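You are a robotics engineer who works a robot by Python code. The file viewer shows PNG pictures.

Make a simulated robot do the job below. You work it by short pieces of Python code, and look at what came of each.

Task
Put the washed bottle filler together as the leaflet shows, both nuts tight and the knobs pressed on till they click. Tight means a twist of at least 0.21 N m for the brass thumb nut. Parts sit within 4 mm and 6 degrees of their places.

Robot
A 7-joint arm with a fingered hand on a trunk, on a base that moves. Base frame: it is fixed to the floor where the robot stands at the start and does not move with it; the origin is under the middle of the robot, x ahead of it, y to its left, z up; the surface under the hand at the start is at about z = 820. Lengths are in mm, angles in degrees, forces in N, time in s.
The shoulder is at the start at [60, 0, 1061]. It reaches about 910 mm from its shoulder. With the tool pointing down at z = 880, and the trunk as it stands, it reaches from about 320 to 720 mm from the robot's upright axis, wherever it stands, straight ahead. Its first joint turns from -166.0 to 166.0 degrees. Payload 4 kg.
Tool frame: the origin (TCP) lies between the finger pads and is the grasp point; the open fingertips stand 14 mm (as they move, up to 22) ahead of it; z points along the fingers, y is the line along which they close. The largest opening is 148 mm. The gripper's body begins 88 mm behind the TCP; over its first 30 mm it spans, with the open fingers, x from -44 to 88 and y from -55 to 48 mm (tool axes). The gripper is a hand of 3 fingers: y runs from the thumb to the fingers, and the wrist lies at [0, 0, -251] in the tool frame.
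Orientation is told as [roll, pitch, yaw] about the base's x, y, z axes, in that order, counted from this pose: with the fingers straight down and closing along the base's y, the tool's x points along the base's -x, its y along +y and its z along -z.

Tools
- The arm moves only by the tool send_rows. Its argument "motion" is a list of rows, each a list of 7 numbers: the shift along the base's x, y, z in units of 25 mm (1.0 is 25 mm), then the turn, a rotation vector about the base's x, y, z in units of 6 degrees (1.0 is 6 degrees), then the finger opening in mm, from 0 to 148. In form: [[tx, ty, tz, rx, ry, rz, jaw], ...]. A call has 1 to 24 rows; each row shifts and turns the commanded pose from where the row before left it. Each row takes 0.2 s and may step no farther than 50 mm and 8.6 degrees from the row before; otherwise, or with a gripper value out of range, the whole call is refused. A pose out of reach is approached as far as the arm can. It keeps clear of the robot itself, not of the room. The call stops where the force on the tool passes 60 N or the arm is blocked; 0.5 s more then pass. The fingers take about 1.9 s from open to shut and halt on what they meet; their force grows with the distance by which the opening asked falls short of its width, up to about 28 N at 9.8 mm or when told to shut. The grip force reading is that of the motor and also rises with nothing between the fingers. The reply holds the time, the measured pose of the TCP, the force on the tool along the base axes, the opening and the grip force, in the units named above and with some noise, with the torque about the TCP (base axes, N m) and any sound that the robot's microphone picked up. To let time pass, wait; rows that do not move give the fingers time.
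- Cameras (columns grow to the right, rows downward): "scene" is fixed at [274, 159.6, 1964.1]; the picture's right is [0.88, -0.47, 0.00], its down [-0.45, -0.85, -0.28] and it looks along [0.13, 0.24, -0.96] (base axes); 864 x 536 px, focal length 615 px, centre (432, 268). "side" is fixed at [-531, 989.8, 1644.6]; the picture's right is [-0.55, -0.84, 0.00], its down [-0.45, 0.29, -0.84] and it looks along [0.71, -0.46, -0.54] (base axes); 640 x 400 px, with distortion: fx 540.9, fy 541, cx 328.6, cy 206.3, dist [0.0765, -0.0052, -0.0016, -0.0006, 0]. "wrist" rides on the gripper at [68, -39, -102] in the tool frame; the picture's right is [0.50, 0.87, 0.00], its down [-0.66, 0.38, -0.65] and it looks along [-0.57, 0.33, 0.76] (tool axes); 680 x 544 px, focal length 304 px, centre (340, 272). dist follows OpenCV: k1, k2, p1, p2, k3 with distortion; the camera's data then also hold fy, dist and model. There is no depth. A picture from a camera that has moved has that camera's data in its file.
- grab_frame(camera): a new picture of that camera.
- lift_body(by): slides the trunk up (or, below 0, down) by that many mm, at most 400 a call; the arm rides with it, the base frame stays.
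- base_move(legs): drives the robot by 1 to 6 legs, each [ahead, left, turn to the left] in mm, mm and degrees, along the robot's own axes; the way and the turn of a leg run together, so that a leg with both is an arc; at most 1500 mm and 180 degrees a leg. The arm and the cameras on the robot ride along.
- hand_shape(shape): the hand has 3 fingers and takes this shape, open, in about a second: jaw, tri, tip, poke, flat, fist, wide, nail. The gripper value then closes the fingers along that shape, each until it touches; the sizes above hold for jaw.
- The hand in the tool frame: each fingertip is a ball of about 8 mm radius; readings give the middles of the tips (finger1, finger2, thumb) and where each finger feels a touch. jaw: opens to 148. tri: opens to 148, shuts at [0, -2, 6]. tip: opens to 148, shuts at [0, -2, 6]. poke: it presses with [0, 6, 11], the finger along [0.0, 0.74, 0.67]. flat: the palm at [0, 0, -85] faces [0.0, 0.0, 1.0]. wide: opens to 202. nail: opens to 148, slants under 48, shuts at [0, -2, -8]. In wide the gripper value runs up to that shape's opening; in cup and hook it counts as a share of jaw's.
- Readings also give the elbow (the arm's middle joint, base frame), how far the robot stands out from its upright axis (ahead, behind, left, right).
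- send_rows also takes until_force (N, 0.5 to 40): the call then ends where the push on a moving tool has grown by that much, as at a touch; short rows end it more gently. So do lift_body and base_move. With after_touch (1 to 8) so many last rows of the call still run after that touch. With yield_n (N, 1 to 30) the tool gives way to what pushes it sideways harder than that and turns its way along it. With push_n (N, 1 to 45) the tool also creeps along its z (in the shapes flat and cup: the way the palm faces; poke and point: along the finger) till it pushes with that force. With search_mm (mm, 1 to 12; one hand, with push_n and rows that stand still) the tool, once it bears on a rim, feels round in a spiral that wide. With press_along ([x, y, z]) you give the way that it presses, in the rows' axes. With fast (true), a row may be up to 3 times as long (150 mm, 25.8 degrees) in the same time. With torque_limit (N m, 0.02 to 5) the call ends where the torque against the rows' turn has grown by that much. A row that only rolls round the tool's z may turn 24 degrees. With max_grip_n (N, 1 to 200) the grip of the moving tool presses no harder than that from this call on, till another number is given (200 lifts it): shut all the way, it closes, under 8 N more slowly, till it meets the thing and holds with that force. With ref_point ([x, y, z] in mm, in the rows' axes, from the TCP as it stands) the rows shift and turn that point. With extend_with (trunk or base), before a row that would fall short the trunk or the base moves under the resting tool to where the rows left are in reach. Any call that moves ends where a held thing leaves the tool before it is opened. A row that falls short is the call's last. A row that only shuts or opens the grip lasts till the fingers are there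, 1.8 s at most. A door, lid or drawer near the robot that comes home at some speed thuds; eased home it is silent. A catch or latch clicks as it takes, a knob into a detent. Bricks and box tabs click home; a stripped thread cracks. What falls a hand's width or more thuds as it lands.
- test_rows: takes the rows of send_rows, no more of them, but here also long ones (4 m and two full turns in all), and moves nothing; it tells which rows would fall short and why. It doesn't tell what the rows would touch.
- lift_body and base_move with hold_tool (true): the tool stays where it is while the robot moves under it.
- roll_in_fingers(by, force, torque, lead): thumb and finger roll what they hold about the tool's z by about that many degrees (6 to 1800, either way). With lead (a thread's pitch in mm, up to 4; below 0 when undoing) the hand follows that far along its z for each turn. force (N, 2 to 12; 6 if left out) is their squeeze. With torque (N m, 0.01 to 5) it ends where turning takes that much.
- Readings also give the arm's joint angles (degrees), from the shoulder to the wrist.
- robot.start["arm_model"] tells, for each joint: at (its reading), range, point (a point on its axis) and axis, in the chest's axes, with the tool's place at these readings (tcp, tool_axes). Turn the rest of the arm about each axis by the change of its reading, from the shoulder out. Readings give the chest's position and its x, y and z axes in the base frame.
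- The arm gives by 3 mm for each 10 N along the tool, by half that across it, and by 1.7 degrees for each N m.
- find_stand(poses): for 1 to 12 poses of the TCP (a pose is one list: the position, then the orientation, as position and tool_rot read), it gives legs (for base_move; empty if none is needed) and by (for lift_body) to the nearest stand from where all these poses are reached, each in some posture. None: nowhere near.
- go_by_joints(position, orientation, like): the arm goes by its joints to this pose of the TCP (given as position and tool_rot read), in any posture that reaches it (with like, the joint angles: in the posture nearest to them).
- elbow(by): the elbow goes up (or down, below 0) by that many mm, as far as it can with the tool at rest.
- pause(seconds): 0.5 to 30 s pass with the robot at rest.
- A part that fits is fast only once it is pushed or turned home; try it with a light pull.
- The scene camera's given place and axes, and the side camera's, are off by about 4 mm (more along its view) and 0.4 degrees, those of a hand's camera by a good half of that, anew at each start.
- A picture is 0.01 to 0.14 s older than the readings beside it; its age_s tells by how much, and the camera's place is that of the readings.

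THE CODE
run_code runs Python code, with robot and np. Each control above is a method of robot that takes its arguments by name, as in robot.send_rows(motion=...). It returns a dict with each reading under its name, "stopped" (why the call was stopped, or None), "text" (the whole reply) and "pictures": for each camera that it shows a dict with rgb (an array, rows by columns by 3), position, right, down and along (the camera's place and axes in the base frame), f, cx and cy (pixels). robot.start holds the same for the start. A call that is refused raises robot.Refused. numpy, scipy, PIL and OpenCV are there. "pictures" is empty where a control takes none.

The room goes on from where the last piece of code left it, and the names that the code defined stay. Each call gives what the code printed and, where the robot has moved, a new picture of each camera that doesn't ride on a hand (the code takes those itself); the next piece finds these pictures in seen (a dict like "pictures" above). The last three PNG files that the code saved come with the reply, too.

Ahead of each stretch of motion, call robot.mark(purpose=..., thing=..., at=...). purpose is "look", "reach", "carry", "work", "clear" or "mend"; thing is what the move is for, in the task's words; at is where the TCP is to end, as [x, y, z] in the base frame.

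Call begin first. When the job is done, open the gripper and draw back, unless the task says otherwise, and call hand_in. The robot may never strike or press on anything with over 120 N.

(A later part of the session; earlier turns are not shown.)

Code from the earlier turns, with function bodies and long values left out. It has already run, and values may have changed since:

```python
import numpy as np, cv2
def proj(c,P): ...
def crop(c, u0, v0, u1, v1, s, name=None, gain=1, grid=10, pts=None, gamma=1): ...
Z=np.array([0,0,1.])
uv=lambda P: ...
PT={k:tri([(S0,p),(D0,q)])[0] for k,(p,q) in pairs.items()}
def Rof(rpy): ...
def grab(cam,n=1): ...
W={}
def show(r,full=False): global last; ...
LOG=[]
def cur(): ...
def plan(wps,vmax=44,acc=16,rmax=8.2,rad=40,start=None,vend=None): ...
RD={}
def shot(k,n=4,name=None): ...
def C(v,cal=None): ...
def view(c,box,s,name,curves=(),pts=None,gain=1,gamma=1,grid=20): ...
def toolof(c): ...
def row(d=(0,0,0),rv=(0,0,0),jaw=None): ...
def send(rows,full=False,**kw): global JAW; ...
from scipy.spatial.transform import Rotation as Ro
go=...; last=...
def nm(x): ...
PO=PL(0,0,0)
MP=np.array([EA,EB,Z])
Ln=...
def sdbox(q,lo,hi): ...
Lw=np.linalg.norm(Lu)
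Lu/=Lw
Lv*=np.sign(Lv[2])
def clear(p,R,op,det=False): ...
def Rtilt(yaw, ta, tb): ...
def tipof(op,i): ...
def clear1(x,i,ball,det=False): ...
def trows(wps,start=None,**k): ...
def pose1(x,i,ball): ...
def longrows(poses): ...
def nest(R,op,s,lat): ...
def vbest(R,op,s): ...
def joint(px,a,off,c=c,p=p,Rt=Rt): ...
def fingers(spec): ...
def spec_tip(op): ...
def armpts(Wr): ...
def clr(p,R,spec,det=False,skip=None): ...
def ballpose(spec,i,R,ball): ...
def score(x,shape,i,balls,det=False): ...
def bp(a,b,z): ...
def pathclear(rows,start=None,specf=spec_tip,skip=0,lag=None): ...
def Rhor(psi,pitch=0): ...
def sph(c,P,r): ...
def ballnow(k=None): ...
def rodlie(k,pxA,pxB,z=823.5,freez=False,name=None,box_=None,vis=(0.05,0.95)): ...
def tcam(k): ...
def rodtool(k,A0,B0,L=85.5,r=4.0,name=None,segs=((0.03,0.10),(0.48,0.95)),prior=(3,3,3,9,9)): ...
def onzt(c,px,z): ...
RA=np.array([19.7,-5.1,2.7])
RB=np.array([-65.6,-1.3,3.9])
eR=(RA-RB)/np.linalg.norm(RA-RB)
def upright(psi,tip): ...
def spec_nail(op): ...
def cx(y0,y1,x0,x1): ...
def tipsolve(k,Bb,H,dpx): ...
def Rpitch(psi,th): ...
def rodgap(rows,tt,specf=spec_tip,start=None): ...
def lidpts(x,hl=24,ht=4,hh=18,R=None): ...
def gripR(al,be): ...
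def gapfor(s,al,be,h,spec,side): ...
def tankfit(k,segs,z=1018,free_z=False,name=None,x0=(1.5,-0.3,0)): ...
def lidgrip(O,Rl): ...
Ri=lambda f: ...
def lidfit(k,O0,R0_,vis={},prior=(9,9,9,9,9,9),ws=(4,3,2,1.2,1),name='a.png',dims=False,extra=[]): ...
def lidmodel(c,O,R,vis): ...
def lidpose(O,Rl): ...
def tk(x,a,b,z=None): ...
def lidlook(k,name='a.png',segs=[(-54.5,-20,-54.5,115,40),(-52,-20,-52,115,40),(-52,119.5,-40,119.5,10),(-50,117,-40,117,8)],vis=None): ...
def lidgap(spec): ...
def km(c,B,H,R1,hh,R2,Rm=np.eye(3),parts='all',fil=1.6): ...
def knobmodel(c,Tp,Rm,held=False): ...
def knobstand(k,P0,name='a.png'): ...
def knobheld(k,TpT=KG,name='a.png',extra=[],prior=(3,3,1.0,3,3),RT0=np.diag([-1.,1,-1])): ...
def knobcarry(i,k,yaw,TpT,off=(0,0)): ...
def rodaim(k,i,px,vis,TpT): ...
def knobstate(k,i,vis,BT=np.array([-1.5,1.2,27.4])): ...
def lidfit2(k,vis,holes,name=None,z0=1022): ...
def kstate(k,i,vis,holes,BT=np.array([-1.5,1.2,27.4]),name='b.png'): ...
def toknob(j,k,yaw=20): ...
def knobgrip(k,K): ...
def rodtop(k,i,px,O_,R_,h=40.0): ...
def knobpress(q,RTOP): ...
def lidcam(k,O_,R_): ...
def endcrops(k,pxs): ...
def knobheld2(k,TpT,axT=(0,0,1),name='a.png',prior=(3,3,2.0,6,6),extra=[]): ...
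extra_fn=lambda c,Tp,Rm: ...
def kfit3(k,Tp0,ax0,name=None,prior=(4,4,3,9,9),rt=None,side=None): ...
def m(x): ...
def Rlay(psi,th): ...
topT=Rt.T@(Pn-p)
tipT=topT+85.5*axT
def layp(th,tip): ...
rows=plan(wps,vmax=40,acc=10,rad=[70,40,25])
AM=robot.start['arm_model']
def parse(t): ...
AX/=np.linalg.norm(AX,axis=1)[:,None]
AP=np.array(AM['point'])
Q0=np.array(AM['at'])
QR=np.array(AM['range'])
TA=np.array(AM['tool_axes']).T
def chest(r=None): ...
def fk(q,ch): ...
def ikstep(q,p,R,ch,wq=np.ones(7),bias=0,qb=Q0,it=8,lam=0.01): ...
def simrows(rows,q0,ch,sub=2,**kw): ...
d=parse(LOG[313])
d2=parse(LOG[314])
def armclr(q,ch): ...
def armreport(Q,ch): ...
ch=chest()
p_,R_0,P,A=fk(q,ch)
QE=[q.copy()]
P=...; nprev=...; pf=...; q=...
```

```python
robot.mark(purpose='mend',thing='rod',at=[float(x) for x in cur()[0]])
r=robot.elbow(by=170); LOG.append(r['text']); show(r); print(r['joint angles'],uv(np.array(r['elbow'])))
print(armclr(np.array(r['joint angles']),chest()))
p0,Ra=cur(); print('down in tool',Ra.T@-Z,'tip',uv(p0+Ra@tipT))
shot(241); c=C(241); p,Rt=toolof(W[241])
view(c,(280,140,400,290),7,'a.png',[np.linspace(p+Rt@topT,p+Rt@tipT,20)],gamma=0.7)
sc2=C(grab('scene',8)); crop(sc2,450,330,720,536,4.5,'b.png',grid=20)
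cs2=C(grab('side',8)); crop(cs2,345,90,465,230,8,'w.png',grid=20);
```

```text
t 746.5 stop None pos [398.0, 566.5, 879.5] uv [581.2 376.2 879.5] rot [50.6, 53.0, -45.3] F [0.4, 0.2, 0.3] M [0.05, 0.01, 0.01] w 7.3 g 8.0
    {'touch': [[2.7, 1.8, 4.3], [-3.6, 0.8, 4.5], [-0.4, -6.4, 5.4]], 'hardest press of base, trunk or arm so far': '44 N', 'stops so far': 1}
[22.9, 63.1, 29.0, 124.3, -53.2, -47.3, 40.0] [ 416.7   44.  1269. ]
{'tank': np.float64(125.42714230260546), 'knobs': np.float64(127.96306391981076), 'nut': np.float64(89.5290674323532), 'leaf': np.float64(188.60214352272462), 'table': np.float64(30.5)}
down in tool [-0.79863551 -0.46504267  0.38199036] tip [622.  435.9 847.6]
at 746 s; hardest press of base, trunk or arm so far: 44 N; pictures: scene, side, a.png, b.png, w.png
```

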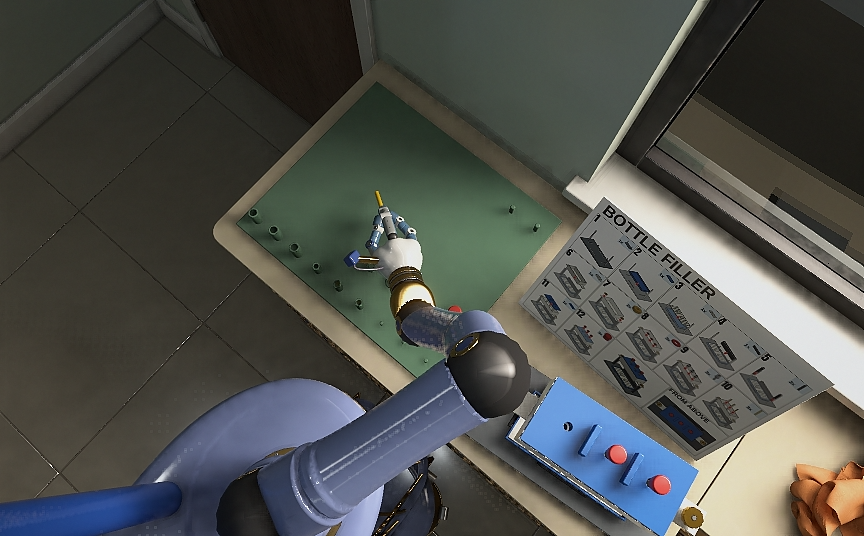

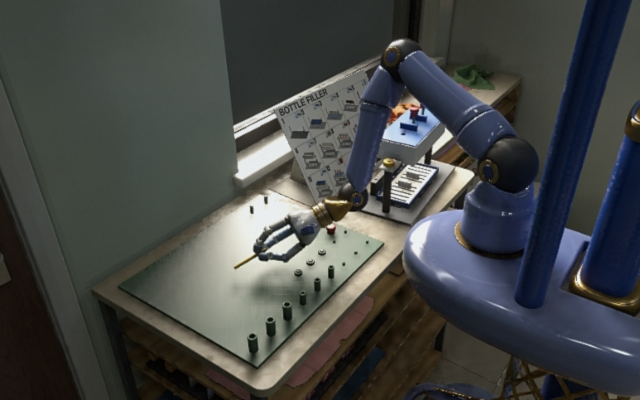

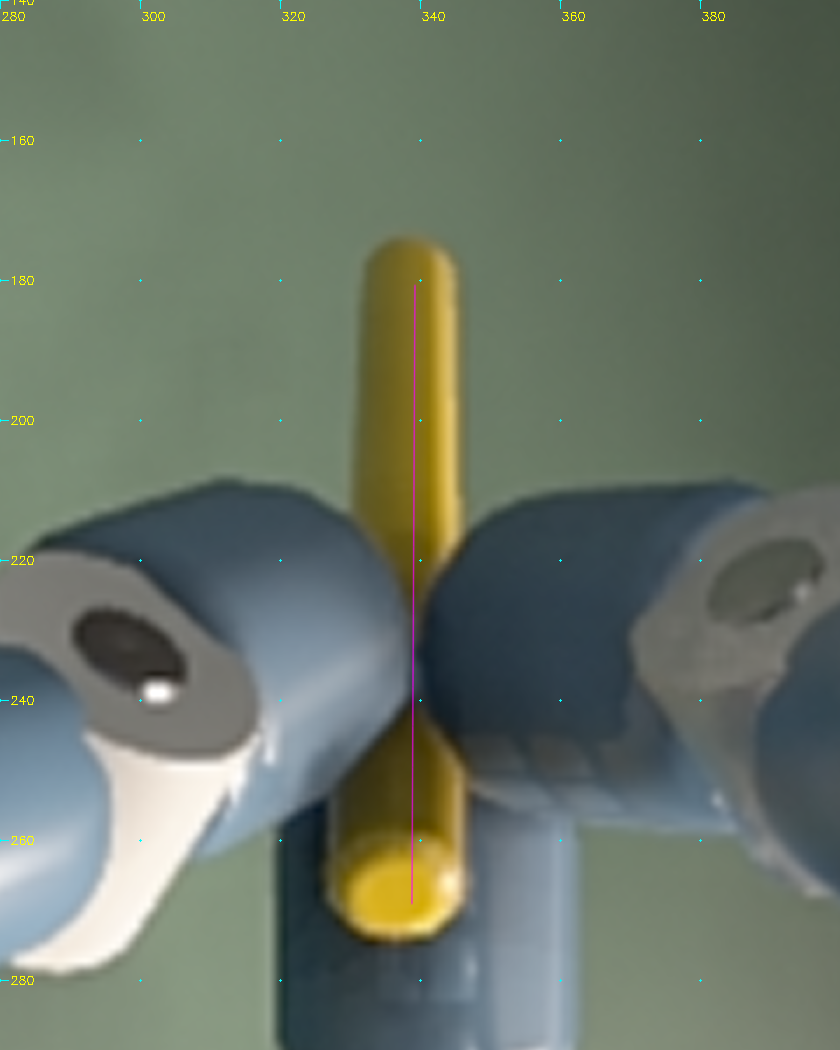

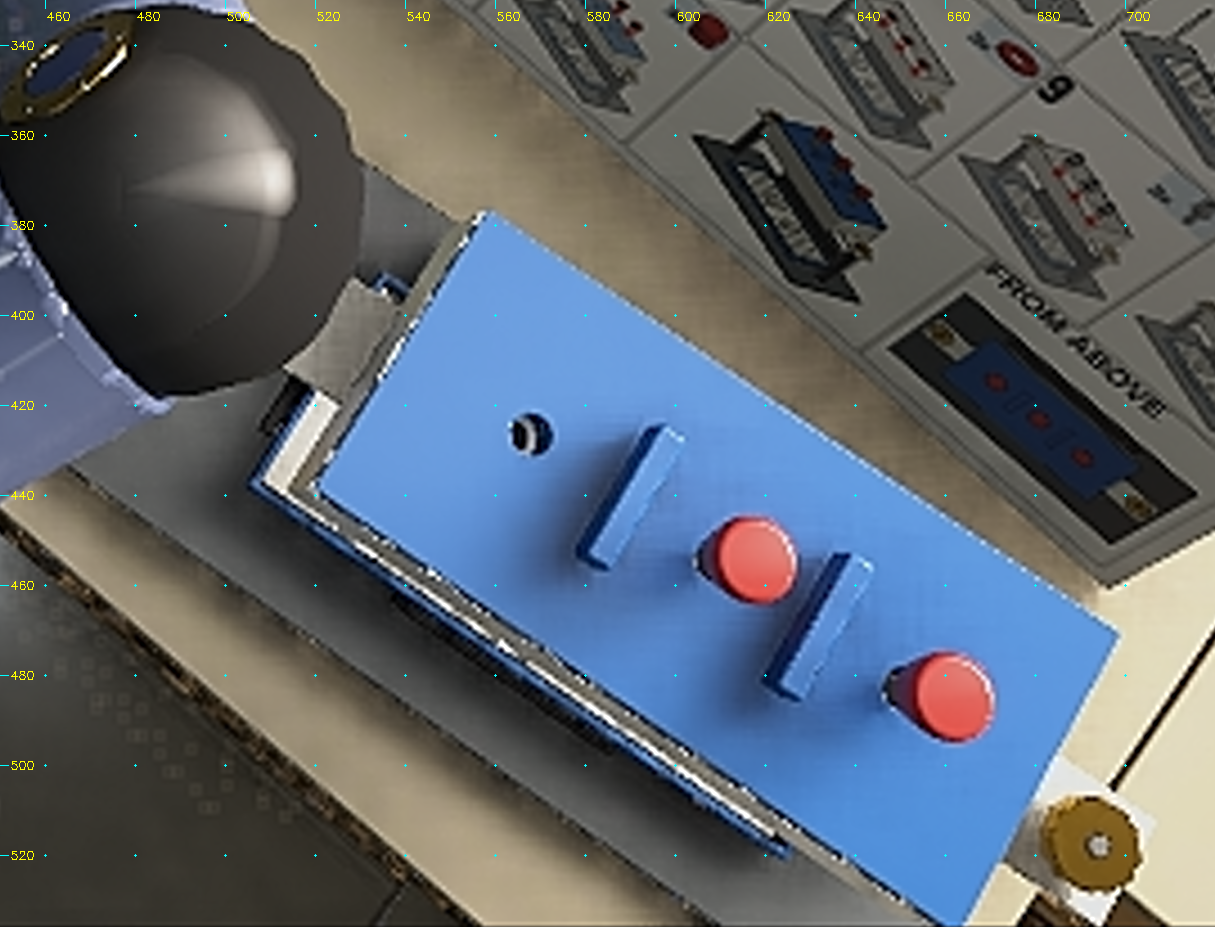

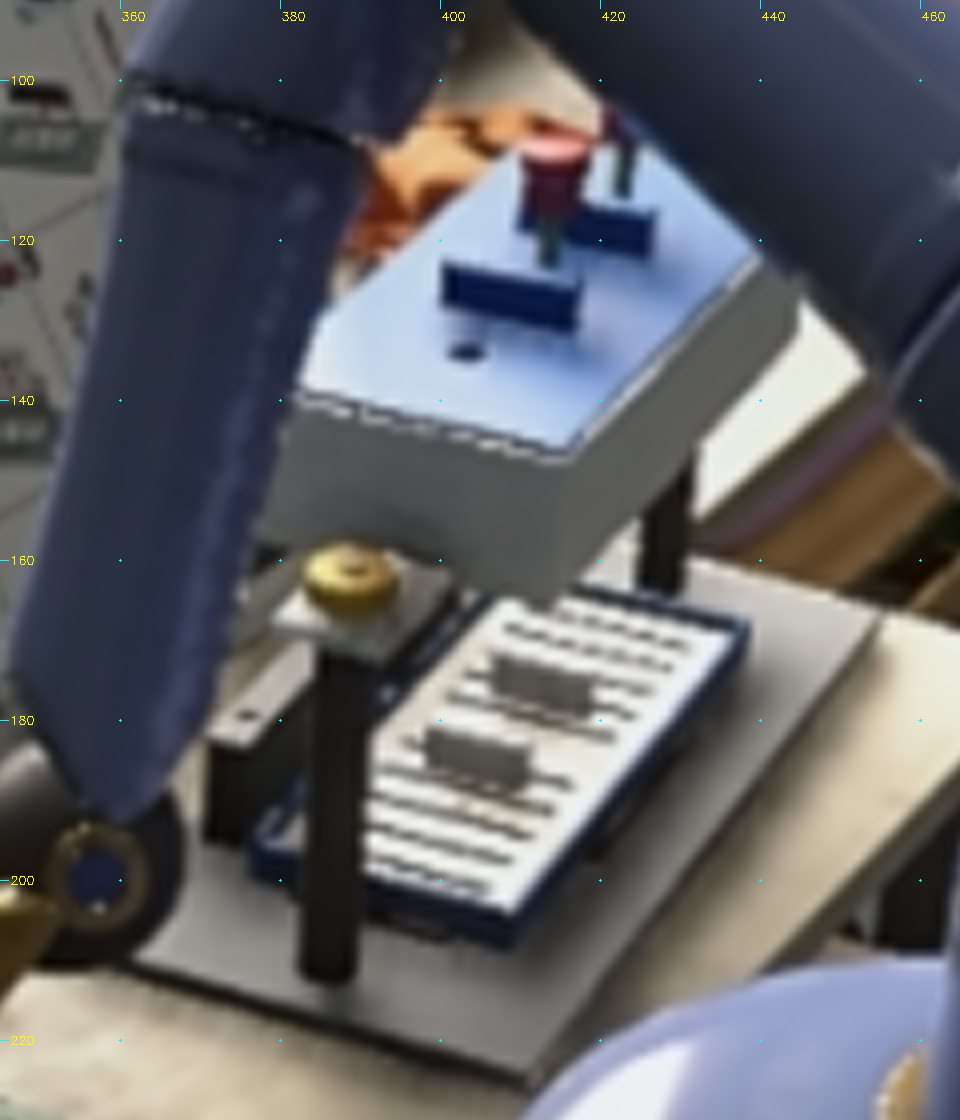

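```python
p0,Ra=cur(); Rg=Rlay(56,20.5); rv=np.degrees(Ro.from_matrix(Rg@Ra.T).as_rotvec()); d=np.array([0,0,856.5-p0[2]])
rows=[row(d*f,rv*g) for f,g in ((.2,.3),(.25,.4),(.22,.3),(.15,0),(.1,0),(.08,0))]
print([x for x in pathclear(rows,lag=8)],clr(p0+d,Rg,spec_tip(20),True)); armreport(simrows(rows,last['joint angles'],chest())[-1:],chest())
robot.mark(purpose='mend',thing='rod',at=[float(x) for x in p0+d])
r=send(rows,until_force=2.5)
shot(242); c=C(242); p,Rt=toolof(W[242])
view(c,(280,140,400,290),7,'a.png',[np.linspace(p+Rt@topT,p+Rt@tipT,20)],gamma=0.7)
cs=C(grab('side',6)); u,v=proj(cs,[p])[0]; crop(cs,u-50,v-40,u+50,v+30,12,'b.png',grid=10);
```

```text
[('table', 39.8), ('table', 34.0), ('table', 28.7), ('table', 25.3), ('table', 23.0), ('table', 21.1)] {'bar': 217.5, 'tank': 179.1, 'leaf': 187.0, 'plate': 157.0, 'rods': 221.3, 'post': 118.8, 'tray': 191.4, 'table': 18.9}
[ 23  69  28 121 -55 -50  39] tcp [581 375 856] E [ 427   41 1238] table 3 tank 105
t 748.0 stop None pos [398.4, 566.9, 856.2] uv [581.8 376.4 856.2] rot [53.2, 53.9, -43.1] F [0.7, 0.1, 0.1] M [0.02, -0.01, -0.02] w 7.1 g 8.2
    {'touch': [[1.9, 0.8, 4.3], [-4.5, 1.0, 5.5], [0.5, -6.5, 4.5]], "joints allow a turn about the tool's z of": [270.0, -310.0], 'hardest press of base, trunk or arm so far': '44 N', 'stops so far': 1}
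at 748 s; hardest press of base, trunk or arm so far: 44 N; pictures: scene, side, a.png, b.png
```

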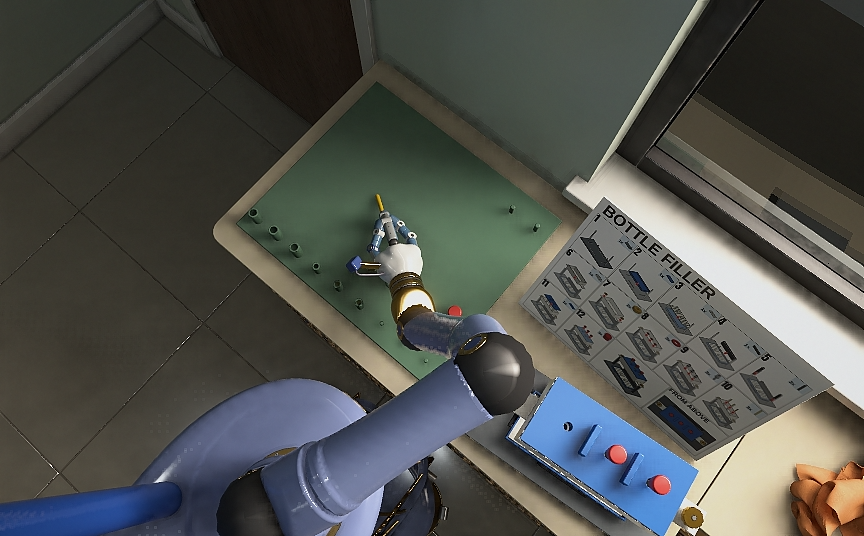

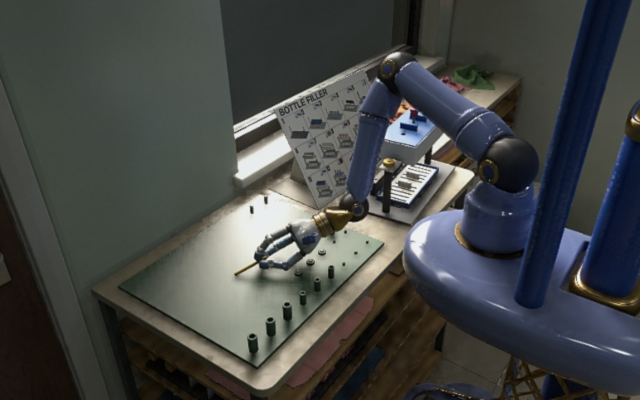

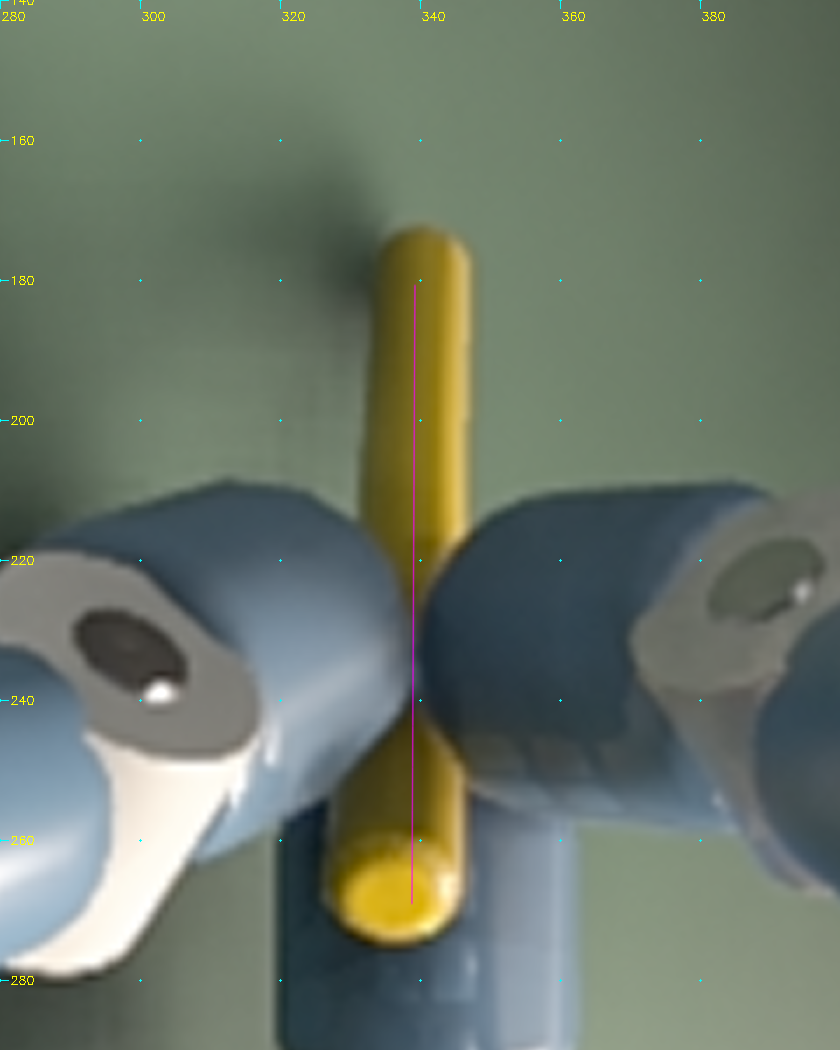

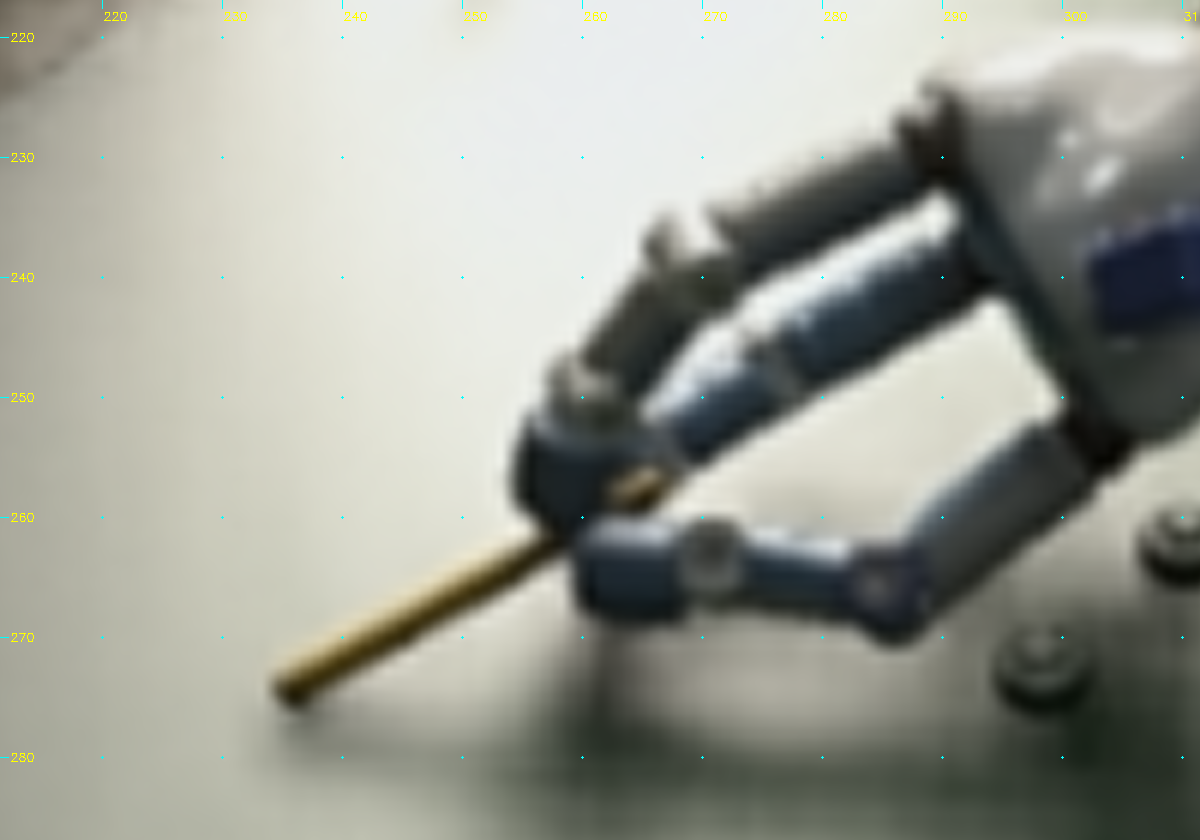

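```python
robot.mark(purpose='mend',thing='rod',at=[float(x) for x in cur()[0]-Z*2])
r=send([row((0,0,-2),jaw=5),row(jaw=9),row(jaw=13),row(jaw=17),row(jaw=22),row()]); print(r.get('heard'))
shot(243,name='w.png')
sc3=C(grab('scene',3)); crop(sc3,330,160,450,280,8,'a.png',grid=20);
```

```text
t 750.1 stop None pos [399.0, 566.9, 854.7] uv [582.3 376.2 854.7] rot [53.1, 53.8, -43.0] F [-0.5, 0.3, -0.4] M [0.0, -0.02, 0.02] w 23.0 g 0.1
    {'mean force': [-0.01, 0.08, -0.17], "joints allow a turn about the tool's z of": [270.0, -310.0], 'hardest press of base, trunk or arm so far': '44 N', 'stops so far': 1}
None
at 750 s; hardest press of base, trunk or arm so far: 44 N; pictures: scene, side, w.png, a.png
```

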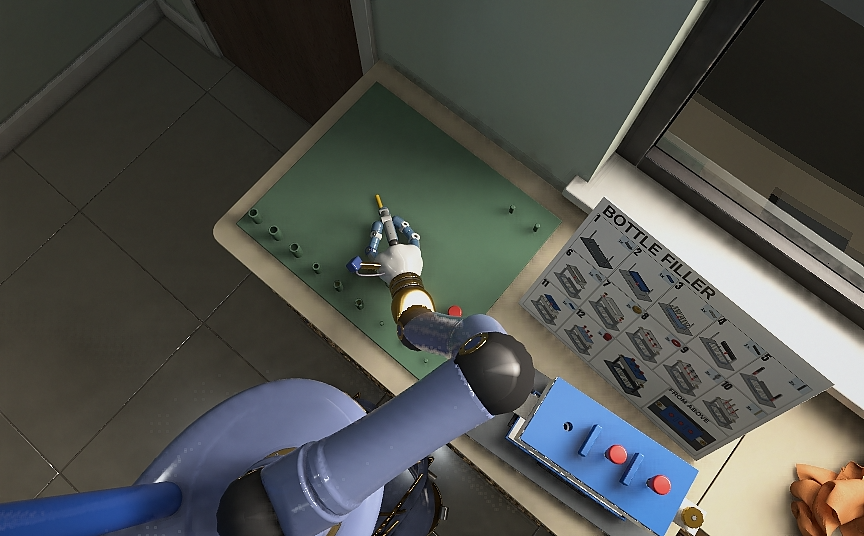

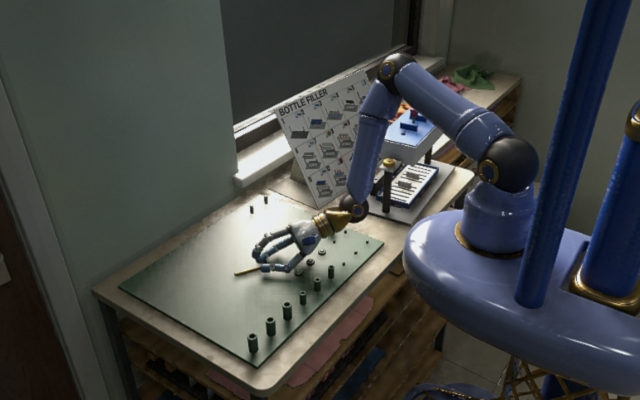

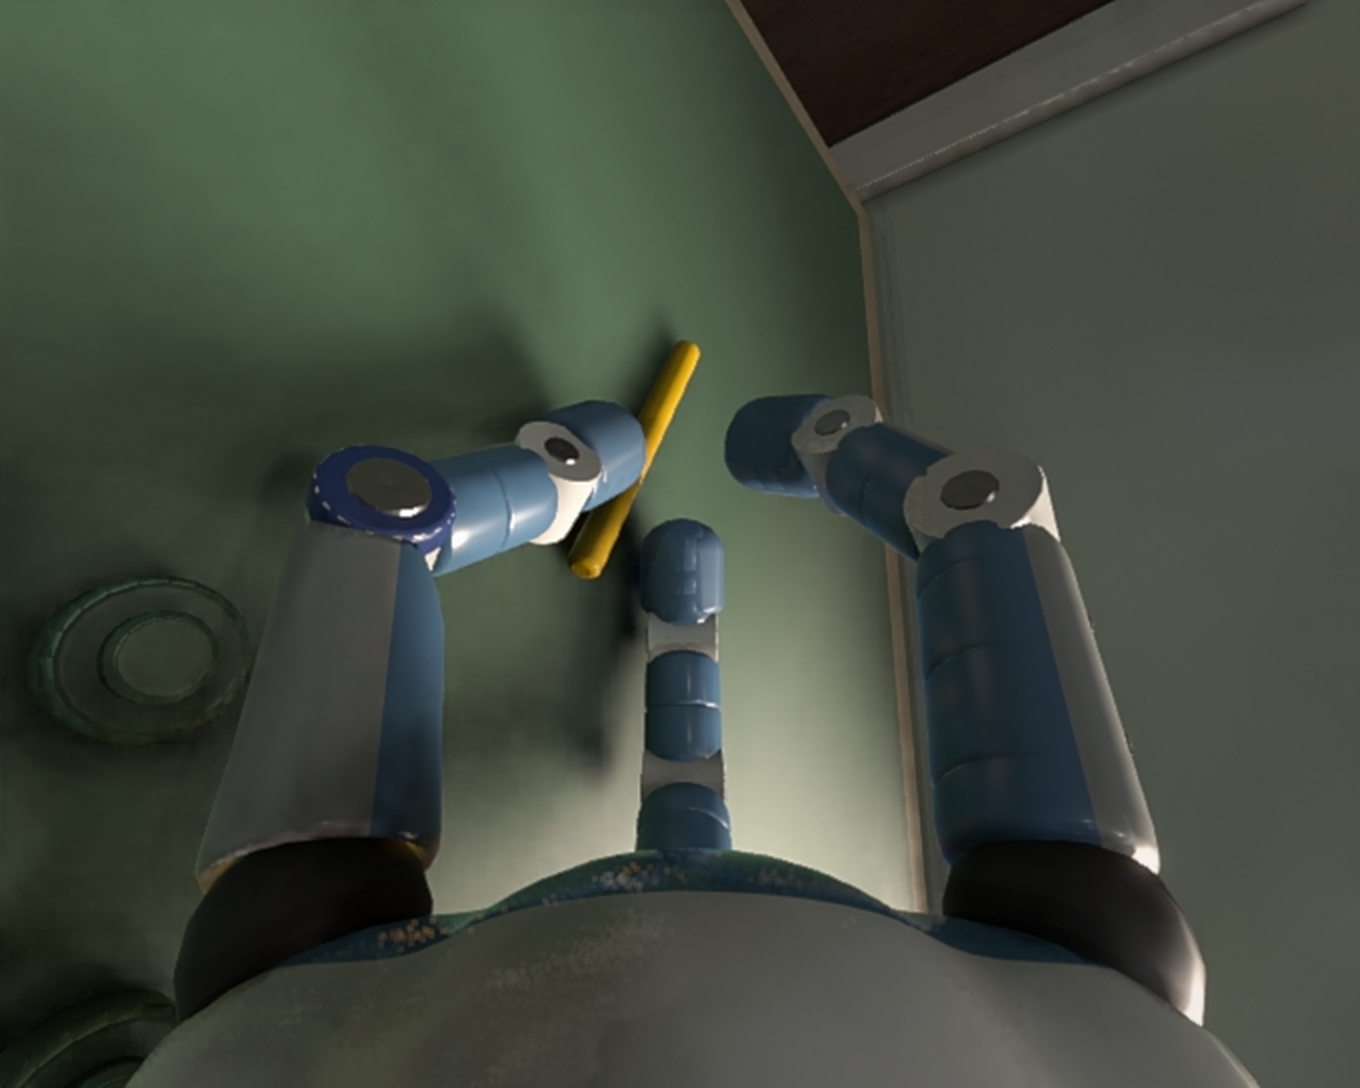

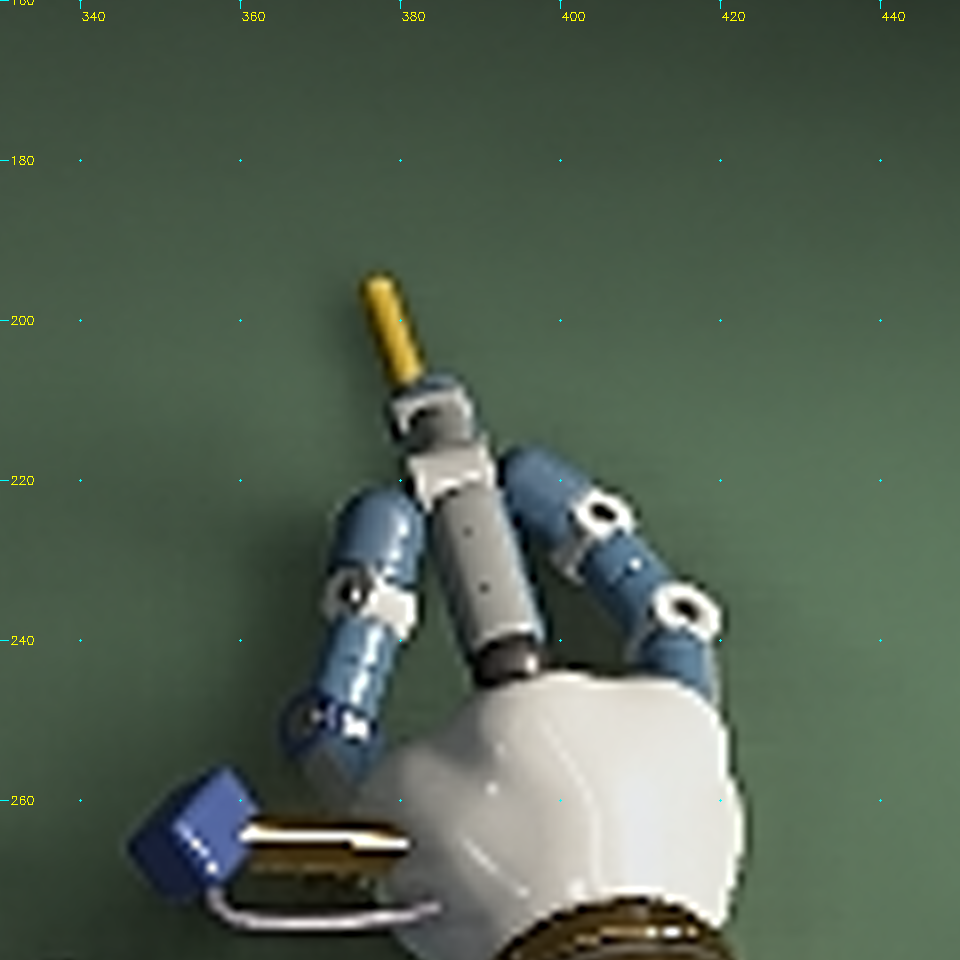

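```python
A_,B_=rodlie(243,(345,173),(292,286),z=828.5,name='a.png',box_=(260,150,380,310),vis=(0.05,0.95))
print(uv(A_),uv(B_)); eB=(A_-B_)/np.linalg.norm(A_-B_); azB=np.degrees(np.arctan2(eB[1],eB[0])); print(azB,azB-22)
print('old RA,RB,eR',RA,RB,eR)
for i in range(219,233):
    d=parse(LOG[i]); print(i,d['t'],uv(np.array(d['position'])),d['tool_rot'],d['joint angles'],d.get('grip_width'),d.get('grasp_force'),d.get('touch'))
```

```text
fit [404.21 599.04 828.5    1.4 ] inl 49/68 med 0.17
A [200.37 585.38 828.5 ] B [149.43 517.33 828.5 ]
[621.6 440.1 828.5] [576.8 367.9 828.5]
80.18614998820468 58.186149988204676
old RA,RB,eR [19.7 -5.1  2.7] [-65.6  -1.3   3.9] [ 0.99891054 -0.04450012 -0.01405267]
219 568.5 [539.7  52.6 860. ] [0.1, 0.0, -63.0] [5.2, 40.5, -9.6, 111.8, 13.0, 28.7, -29.2] 22.9 0.1 None
220 569.9 [547.4  46.4 838.2] [0.0, 0.1, -62.5] [6.9, 44.6, -8.6, 109.1, 13.2, 27.3, -30.5] 22.9 0.1 None
221 571.7 [548.4  48.2 820.4] [0.0, 0.1, -62.5] [7.4, 46.9, -7.9, 108.7, 13.6, 25.3, -30.7] 22.9 0.0 None
222 572.8 [548.   45.3 819.6] [0.0, 0.1, -62.5] [7.6, 47.2, -7.8, 108.2, 13.5, 25.4, -30.8] 22.9 0.2 [[15.0, 10.5, 0.3], -, [-0.3, -20.3, 0.0]]
223 573.9 [549.5  45.7 818.8] [0.1, 0.1, -62.5] [7.7, 47.3, -7.8, 108.0, 13.5, 25.5, -30.9] 8.6 0.1 [[9.6, 3.2, -2.5], [-8.7, 3.2, -2.3], [-1.0, -11.9, -3.8]]
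224 575.4 [547.8  44.6 838.9] [0.0, 0.1, -62.5] [7.3, 44.4, -8.5, 109.0, 12.9, 27.5, -30.5] 5.4 5.1 [[3.1, 1.8, -2.6], [-1.7, 3.4, -3.8], [-0.3, -8.8, -4.7]]
225 576.9 [546.6  82.9 847. ] [0.0, 0.1, -62.5] [1.8, 42.3, -8.9, 111.6, 13.2, 27.0, -25.9] 5.4 5.0 [[2.2, 2.3, -2.7], [-2.6, 3.1, -3.7], [0.2, -9.3, -4.3]]
226 580.8 [428.3 306.4 933.4] [-73.0, 87.4, -166.9] [55.0, 75.3, 26.6, 139.7, 83.9, 56.5, -114.1] 5.3 5.0 [[3.6, 1.9, -2.9], -, [0.4, -8.4, -4.4]]
227 581.7 [434.3 308.8 921.4] [-71.3, 87.2, -165.2] [54.1, 77.3, 26.3, 137.8, 84.0, 56.3, -114.3] 5.3 5.5 [[2.5, 1.8, -3.1], -, [-0.1, -7.7, -5.2]]
228 583.6 [434.4 310.9 905. ] [-70.4, 87.3, -164.0] [53.2, 80.3, 25.4, 135.3, 83.5, 56.4, -115.1] 5.3 4.9 [[3.1, 2.2, -2.7], -, [0.2, -7.8, -5.2]]
229 584.4 [434.5 311.9 896.1] [-70.6, 87.4, -164.3] [52.9, 81.5, 24.8, 134.2, 83.1, 56.5, -115.2] 5.3 5.4 [[2.8, 2.1, -3.0], -, [-0.3, -8.1, -6.5]]
230 585.4 [434.6 311.9 896.1] [-69.9, 87.3, -163.8] [52.9, 81.5, 24.8, 134.2, 83.1, 56.5, -115.2] 17.8 0.0 None
231 590.0 [427.  312.1 934.1] [0.4, -0.1, -64.8] [-28.1, 20.5, -0.2, 129.9, -0.1, 29.3, 24.8] 26.2 0.1 None
232 591.5 [428.4 312.4 902.5] [0.4, 0.0, -64.9] [-28.0, 25.4, -0.2, 130.1, -0.1, 24.2, 24.6] 21.4 0.1 None
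at 750 s; hardest press of base, trunk or arm so far: 44 N; pictures: a.png
```

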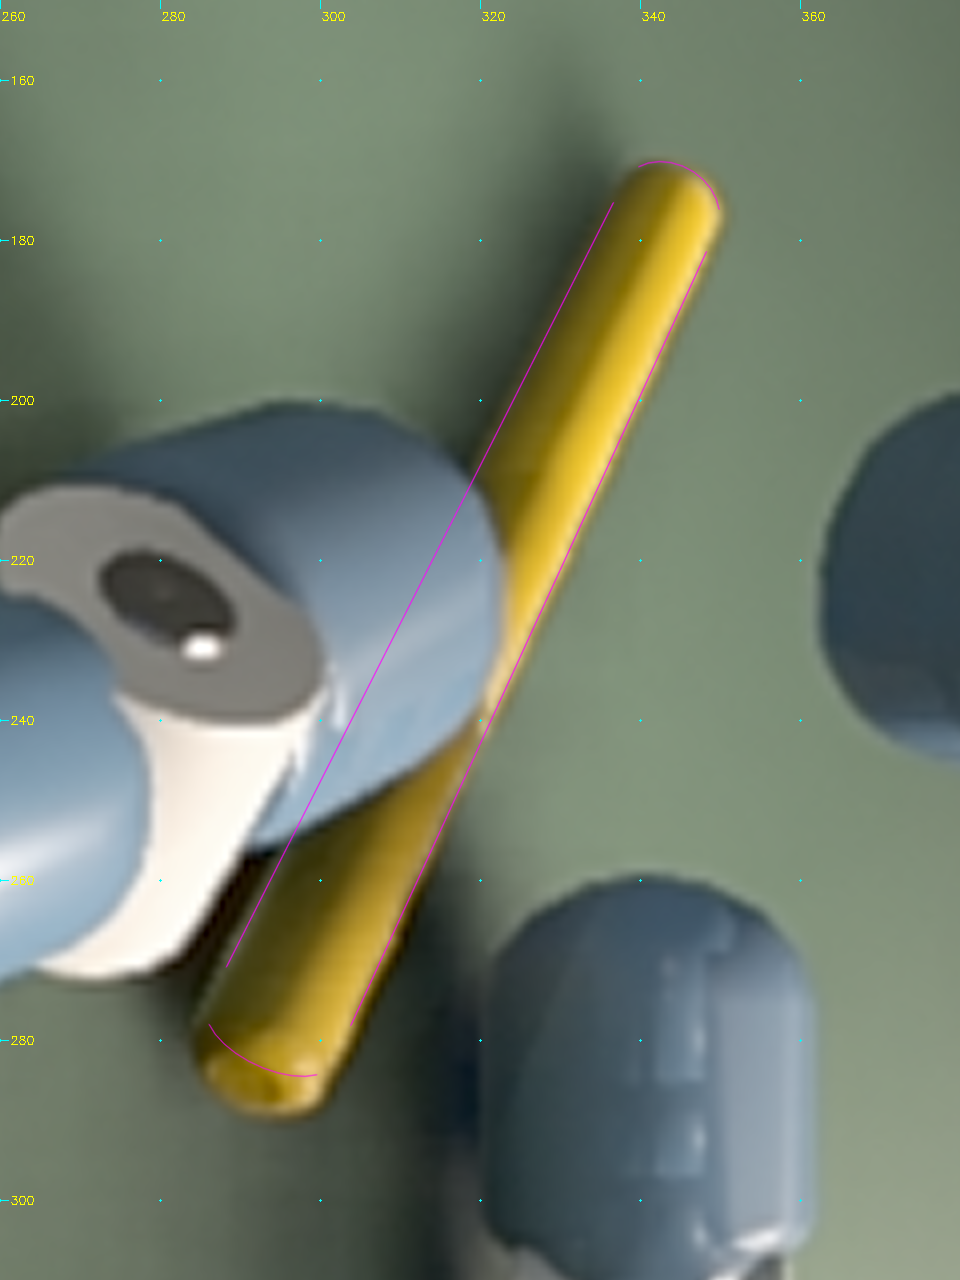

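```python
Rg=Rof([0,0,azB-180]); Pgrip=A_-Rg@np.array([20,-4,0]); Pgrip[2]=824.5; Ph=Pgrip+Z*85; print(uv(Pgrip))
p0,Ra=cur()
Rm_=Ro.from_rotvec(Ro.from_matrix(Rg@Ra.T).as_rotvec()*0.35).as_matrix()@Ra
wps=[(p0+Z*22-eB*4,Ra,None),(p0+Z*48+eB*14,Rm_,40),(Ph,Rg,70)]
rows=plan(wps,vmax=40,acc=10,rad=[10,25]); print(len(rows),[x[1] for x in pathclear(rows)])
Q=simrows(rows,last['joint angles'],chest()); armreport(Q,chest()); print(robot.test_rows(motion=rows)['text'])
Qh=Q[-1]
```

```text
[614.4 421.  824.5]
14 [22.8, 37.0, 45.2, 50.7, 55.2, 58.3, 60.8, 63.1, 65.4, 68.1, 71.3, 74.0, 75.9, 76.7]
[ 23  68  28 122 -55 -50  38] tcp [580 375 861] E [ 426   41 1242] table 7 tank 107
[ 23  64  29 124 -53 -48  39] tcp [580 374 874] E [ 420   43 1262] table 24 tank 120
[ 22  60  30 126 -47 -44  40] tcp [581 377 883] E [ 413   57 1288] table 42 tank 146
[ 18  54  31 127 -39 -37  43] tcp [584 381 890] E [ 403   79 1318] table 63 tank 182
[ 14  49  31 126 -31 -28  45] tcp [587 385 896] E [ 391  103 1344] table 82 tank 214
[ 10  45  30 123 -25 -18  48] tcp [590 390 900] E [ 380  127 1363] table 98 tank 245
[  4  42  27 119 -19  -8  50] tcp [594 395 902] E [ 370  153 1375] table 112 tank 276
[ -3  40  23 113 -14   3  53] tcp [597 400 904] E [ 363  179 1381] table 123 tank 290
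[ -9  40  19 107 -12  14  57] tcp [601 405 906] E [ 361  204 1379] table 131 tank 295
[-15  42  15  99 -11  25  61] tcp [605 410 907] E [ 364  225 1371] table 138 tank 297
[-18  45  13  91 -11  37  64] tcp [608 415 908] E [ 370  243 1357] table 142 tank 297
[-20  48  12  84 -11  45  66] tcp [611 418 908] E [ 376  255 1344] table 144 tank 296
[-21  50  11  80 -11  50  67] tcp [612 420 909] E [ 381  262 1334] table 145 tank 295
[-22  51  11  78 -11  52  67] tcp [613 421 909] E [ 383  265 1329] table 145 tank 294
every row is in reach
fingertips at the last pose, as now bent (base frame): [[424.0, 635.0, 903.0], [417.0, 602.0, 903.0], [393.0, 623.0, 904.0]]
at 750 s; hardest press of base, trunk or arm so far: 44 N; pictures: scene, side
```

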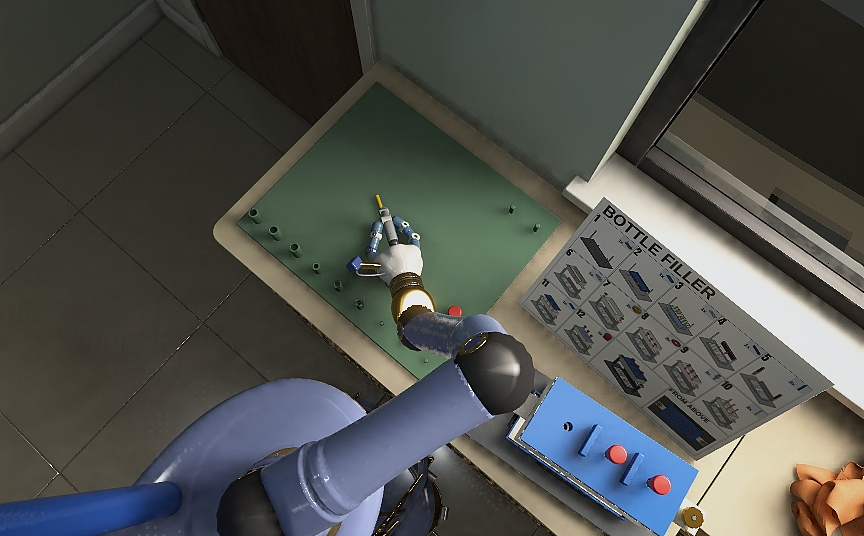

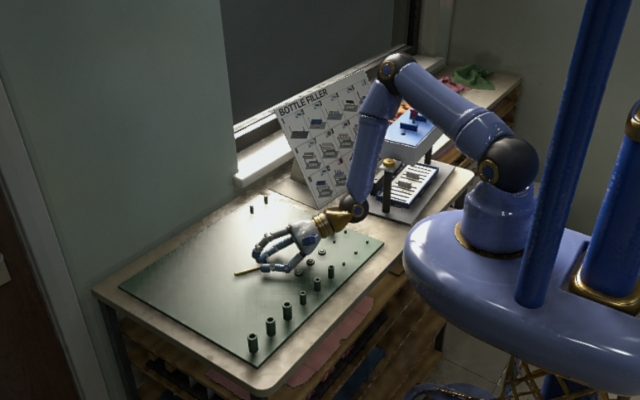

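```python
robot.mark(purpose='mend',thing='rod',at=[float(x) for x in Pgrip])
r=go(wps,vmax=40,acc=10,rad=[10,25]); assert r is not None and not r['stopped']
print(r['joint angles'],uv(np.array(r['elbow'])))
r=robot.hand_shape(shape='nail'); LOG.append(r['text']); show(r); JAW=min(148,r['grip_width'])
rows=[row((0,0,z),jaw=j) for z,j in ((-3,130),(-6,112),(-8,95),(-9,78),(-9,62),(-7,47),(-4,34),(-2,24))]
r=send(rows)
shot(244,name='w.png'); c=C(244); print(proj(c,[A_,B_]))
```

```text
t 753.4 stop None pos [410.8, 620.0, 908.4] uv [613.1 421.  908.4] rot [0.1, -0.1, -99.9] F [0.3, 0.2, 0.6] M [0.0, 0.06, 0.03] w 68.7 g 0.0
    {"joints allow a turn about the tool's z of": [140.0, -270.0], 'hardest press of base, trunk or arm so far': '44 N', 'stops so far': 1}
[-22.1, 51.2, 10.9, 77.5, -10.7, 52.5, 67.4] [ 384.9  265.3 1330.9]
t 754.3 stop None pos [410.9, 620.1, 908.2] uv [613.3 421.  908.2] rot [0.1, -0.1, -99.9] F [0.1, -0.4, 0.1] M [0.04, 0.05, 0.0] w 140.8 g 0.0
    {'hardest press of base, trunk or arm so far': '44 N', 'stops so far': 1}
t 756.5 stop None pos [410.1, 620.8, 860.1] uv [612.8 422.  860.1] rot [0.1, -0.1, -99.9] F [0.0, 0.1, -0.2] M [-0.01, 0.0, 0.04] w 41.3 g 0.0
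    {"joints allow a turn about the tool's z of": [140.0, -270.0], 'hardest press of base, trunk or arm so far': '44 N', 'stops so far': 1}
[[358.9363278  181.37307255]
 [286.85349449 293.38768772]]
at 757 s; hardest press of base, trunk or arm so far: 44 N; pictures: scene, side, w.png
```

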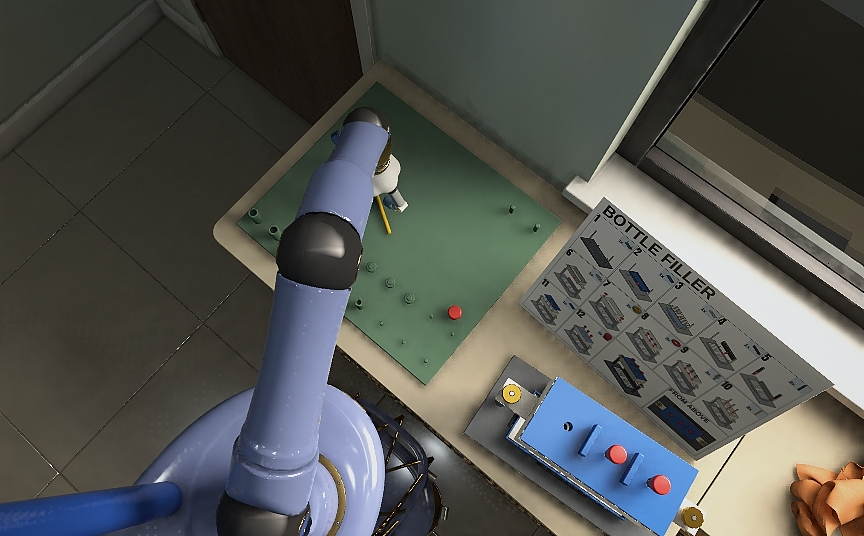

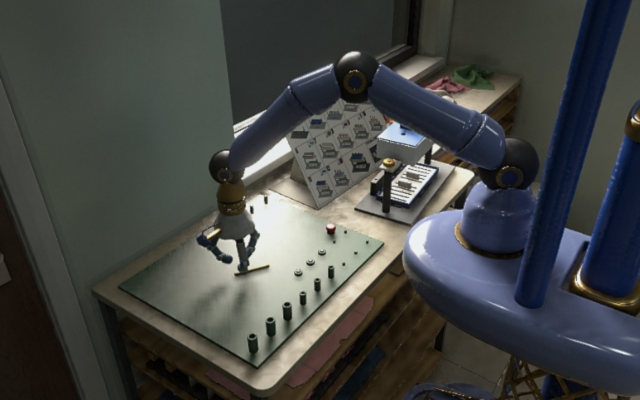

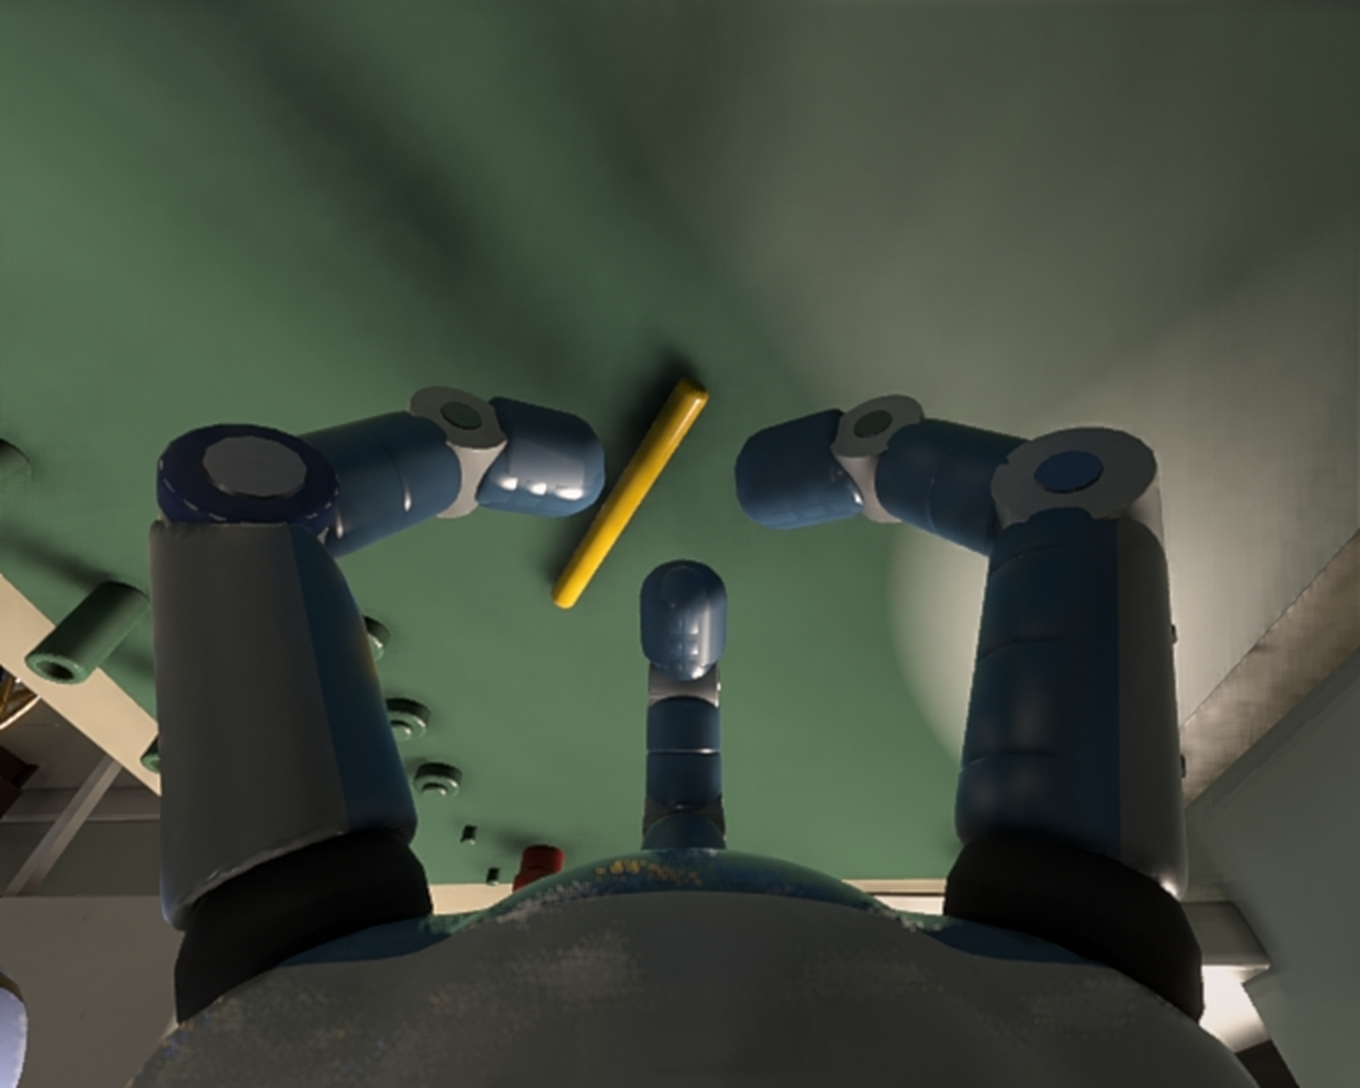

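```python
A_,B_=rodlie(244,(347,194),(281,300),z=828.5,name='a.png',box_=(255,165,385,320),vis=(0.05,0.95))
p,Rt=toolof(W[244]); print('tool',Rt.T@(A_-p),Rt.T@(B_-p)); eB=(A_-B_)/np.linalg.norm(A_-B_); azB=np.degrees(np.arctan2(eB[1],eB[0])); print(azB)
for k in W:
    if isinstance(k,int) and 565<RD.get(k,{'t':0})['t']<578: print(k,RD[k]['t'],toolof(W[k])[0])
```

```text
fit [401.54 591.11 828.5    1.4 ] inl 63/68 med 0.22
A [194.23 579.65 828.5 ] B [143.62 511.35 828.5 ]
tool [12.03733455 -4.00112851 33.13993452] [-72.96110567  -3.51239429  33.30210428]
80.46188171079316
159 565.7 [525.92973159 153.41345895 872.08875321]
160 568.5 [479.45187262 252.2395323  860.31185078]
161 569.9 [490.25397335 248.61066281 837.63737459]
162 571.7 [488.52287516 248.95233702 822.50615062]
163 572.8 [490.2901911  247.74113294 820.56610958]
164 573.9 [491.67100218 247.53087368 820.32924166]
165 575.4 [490.74064928 245.7820204  840.61711779]
166 576.9 [474.00646757 281.30302025 849.36920883]
at 757 s; hardest press of base, trunk or arm so far: 44 N; pictures: a.png
```

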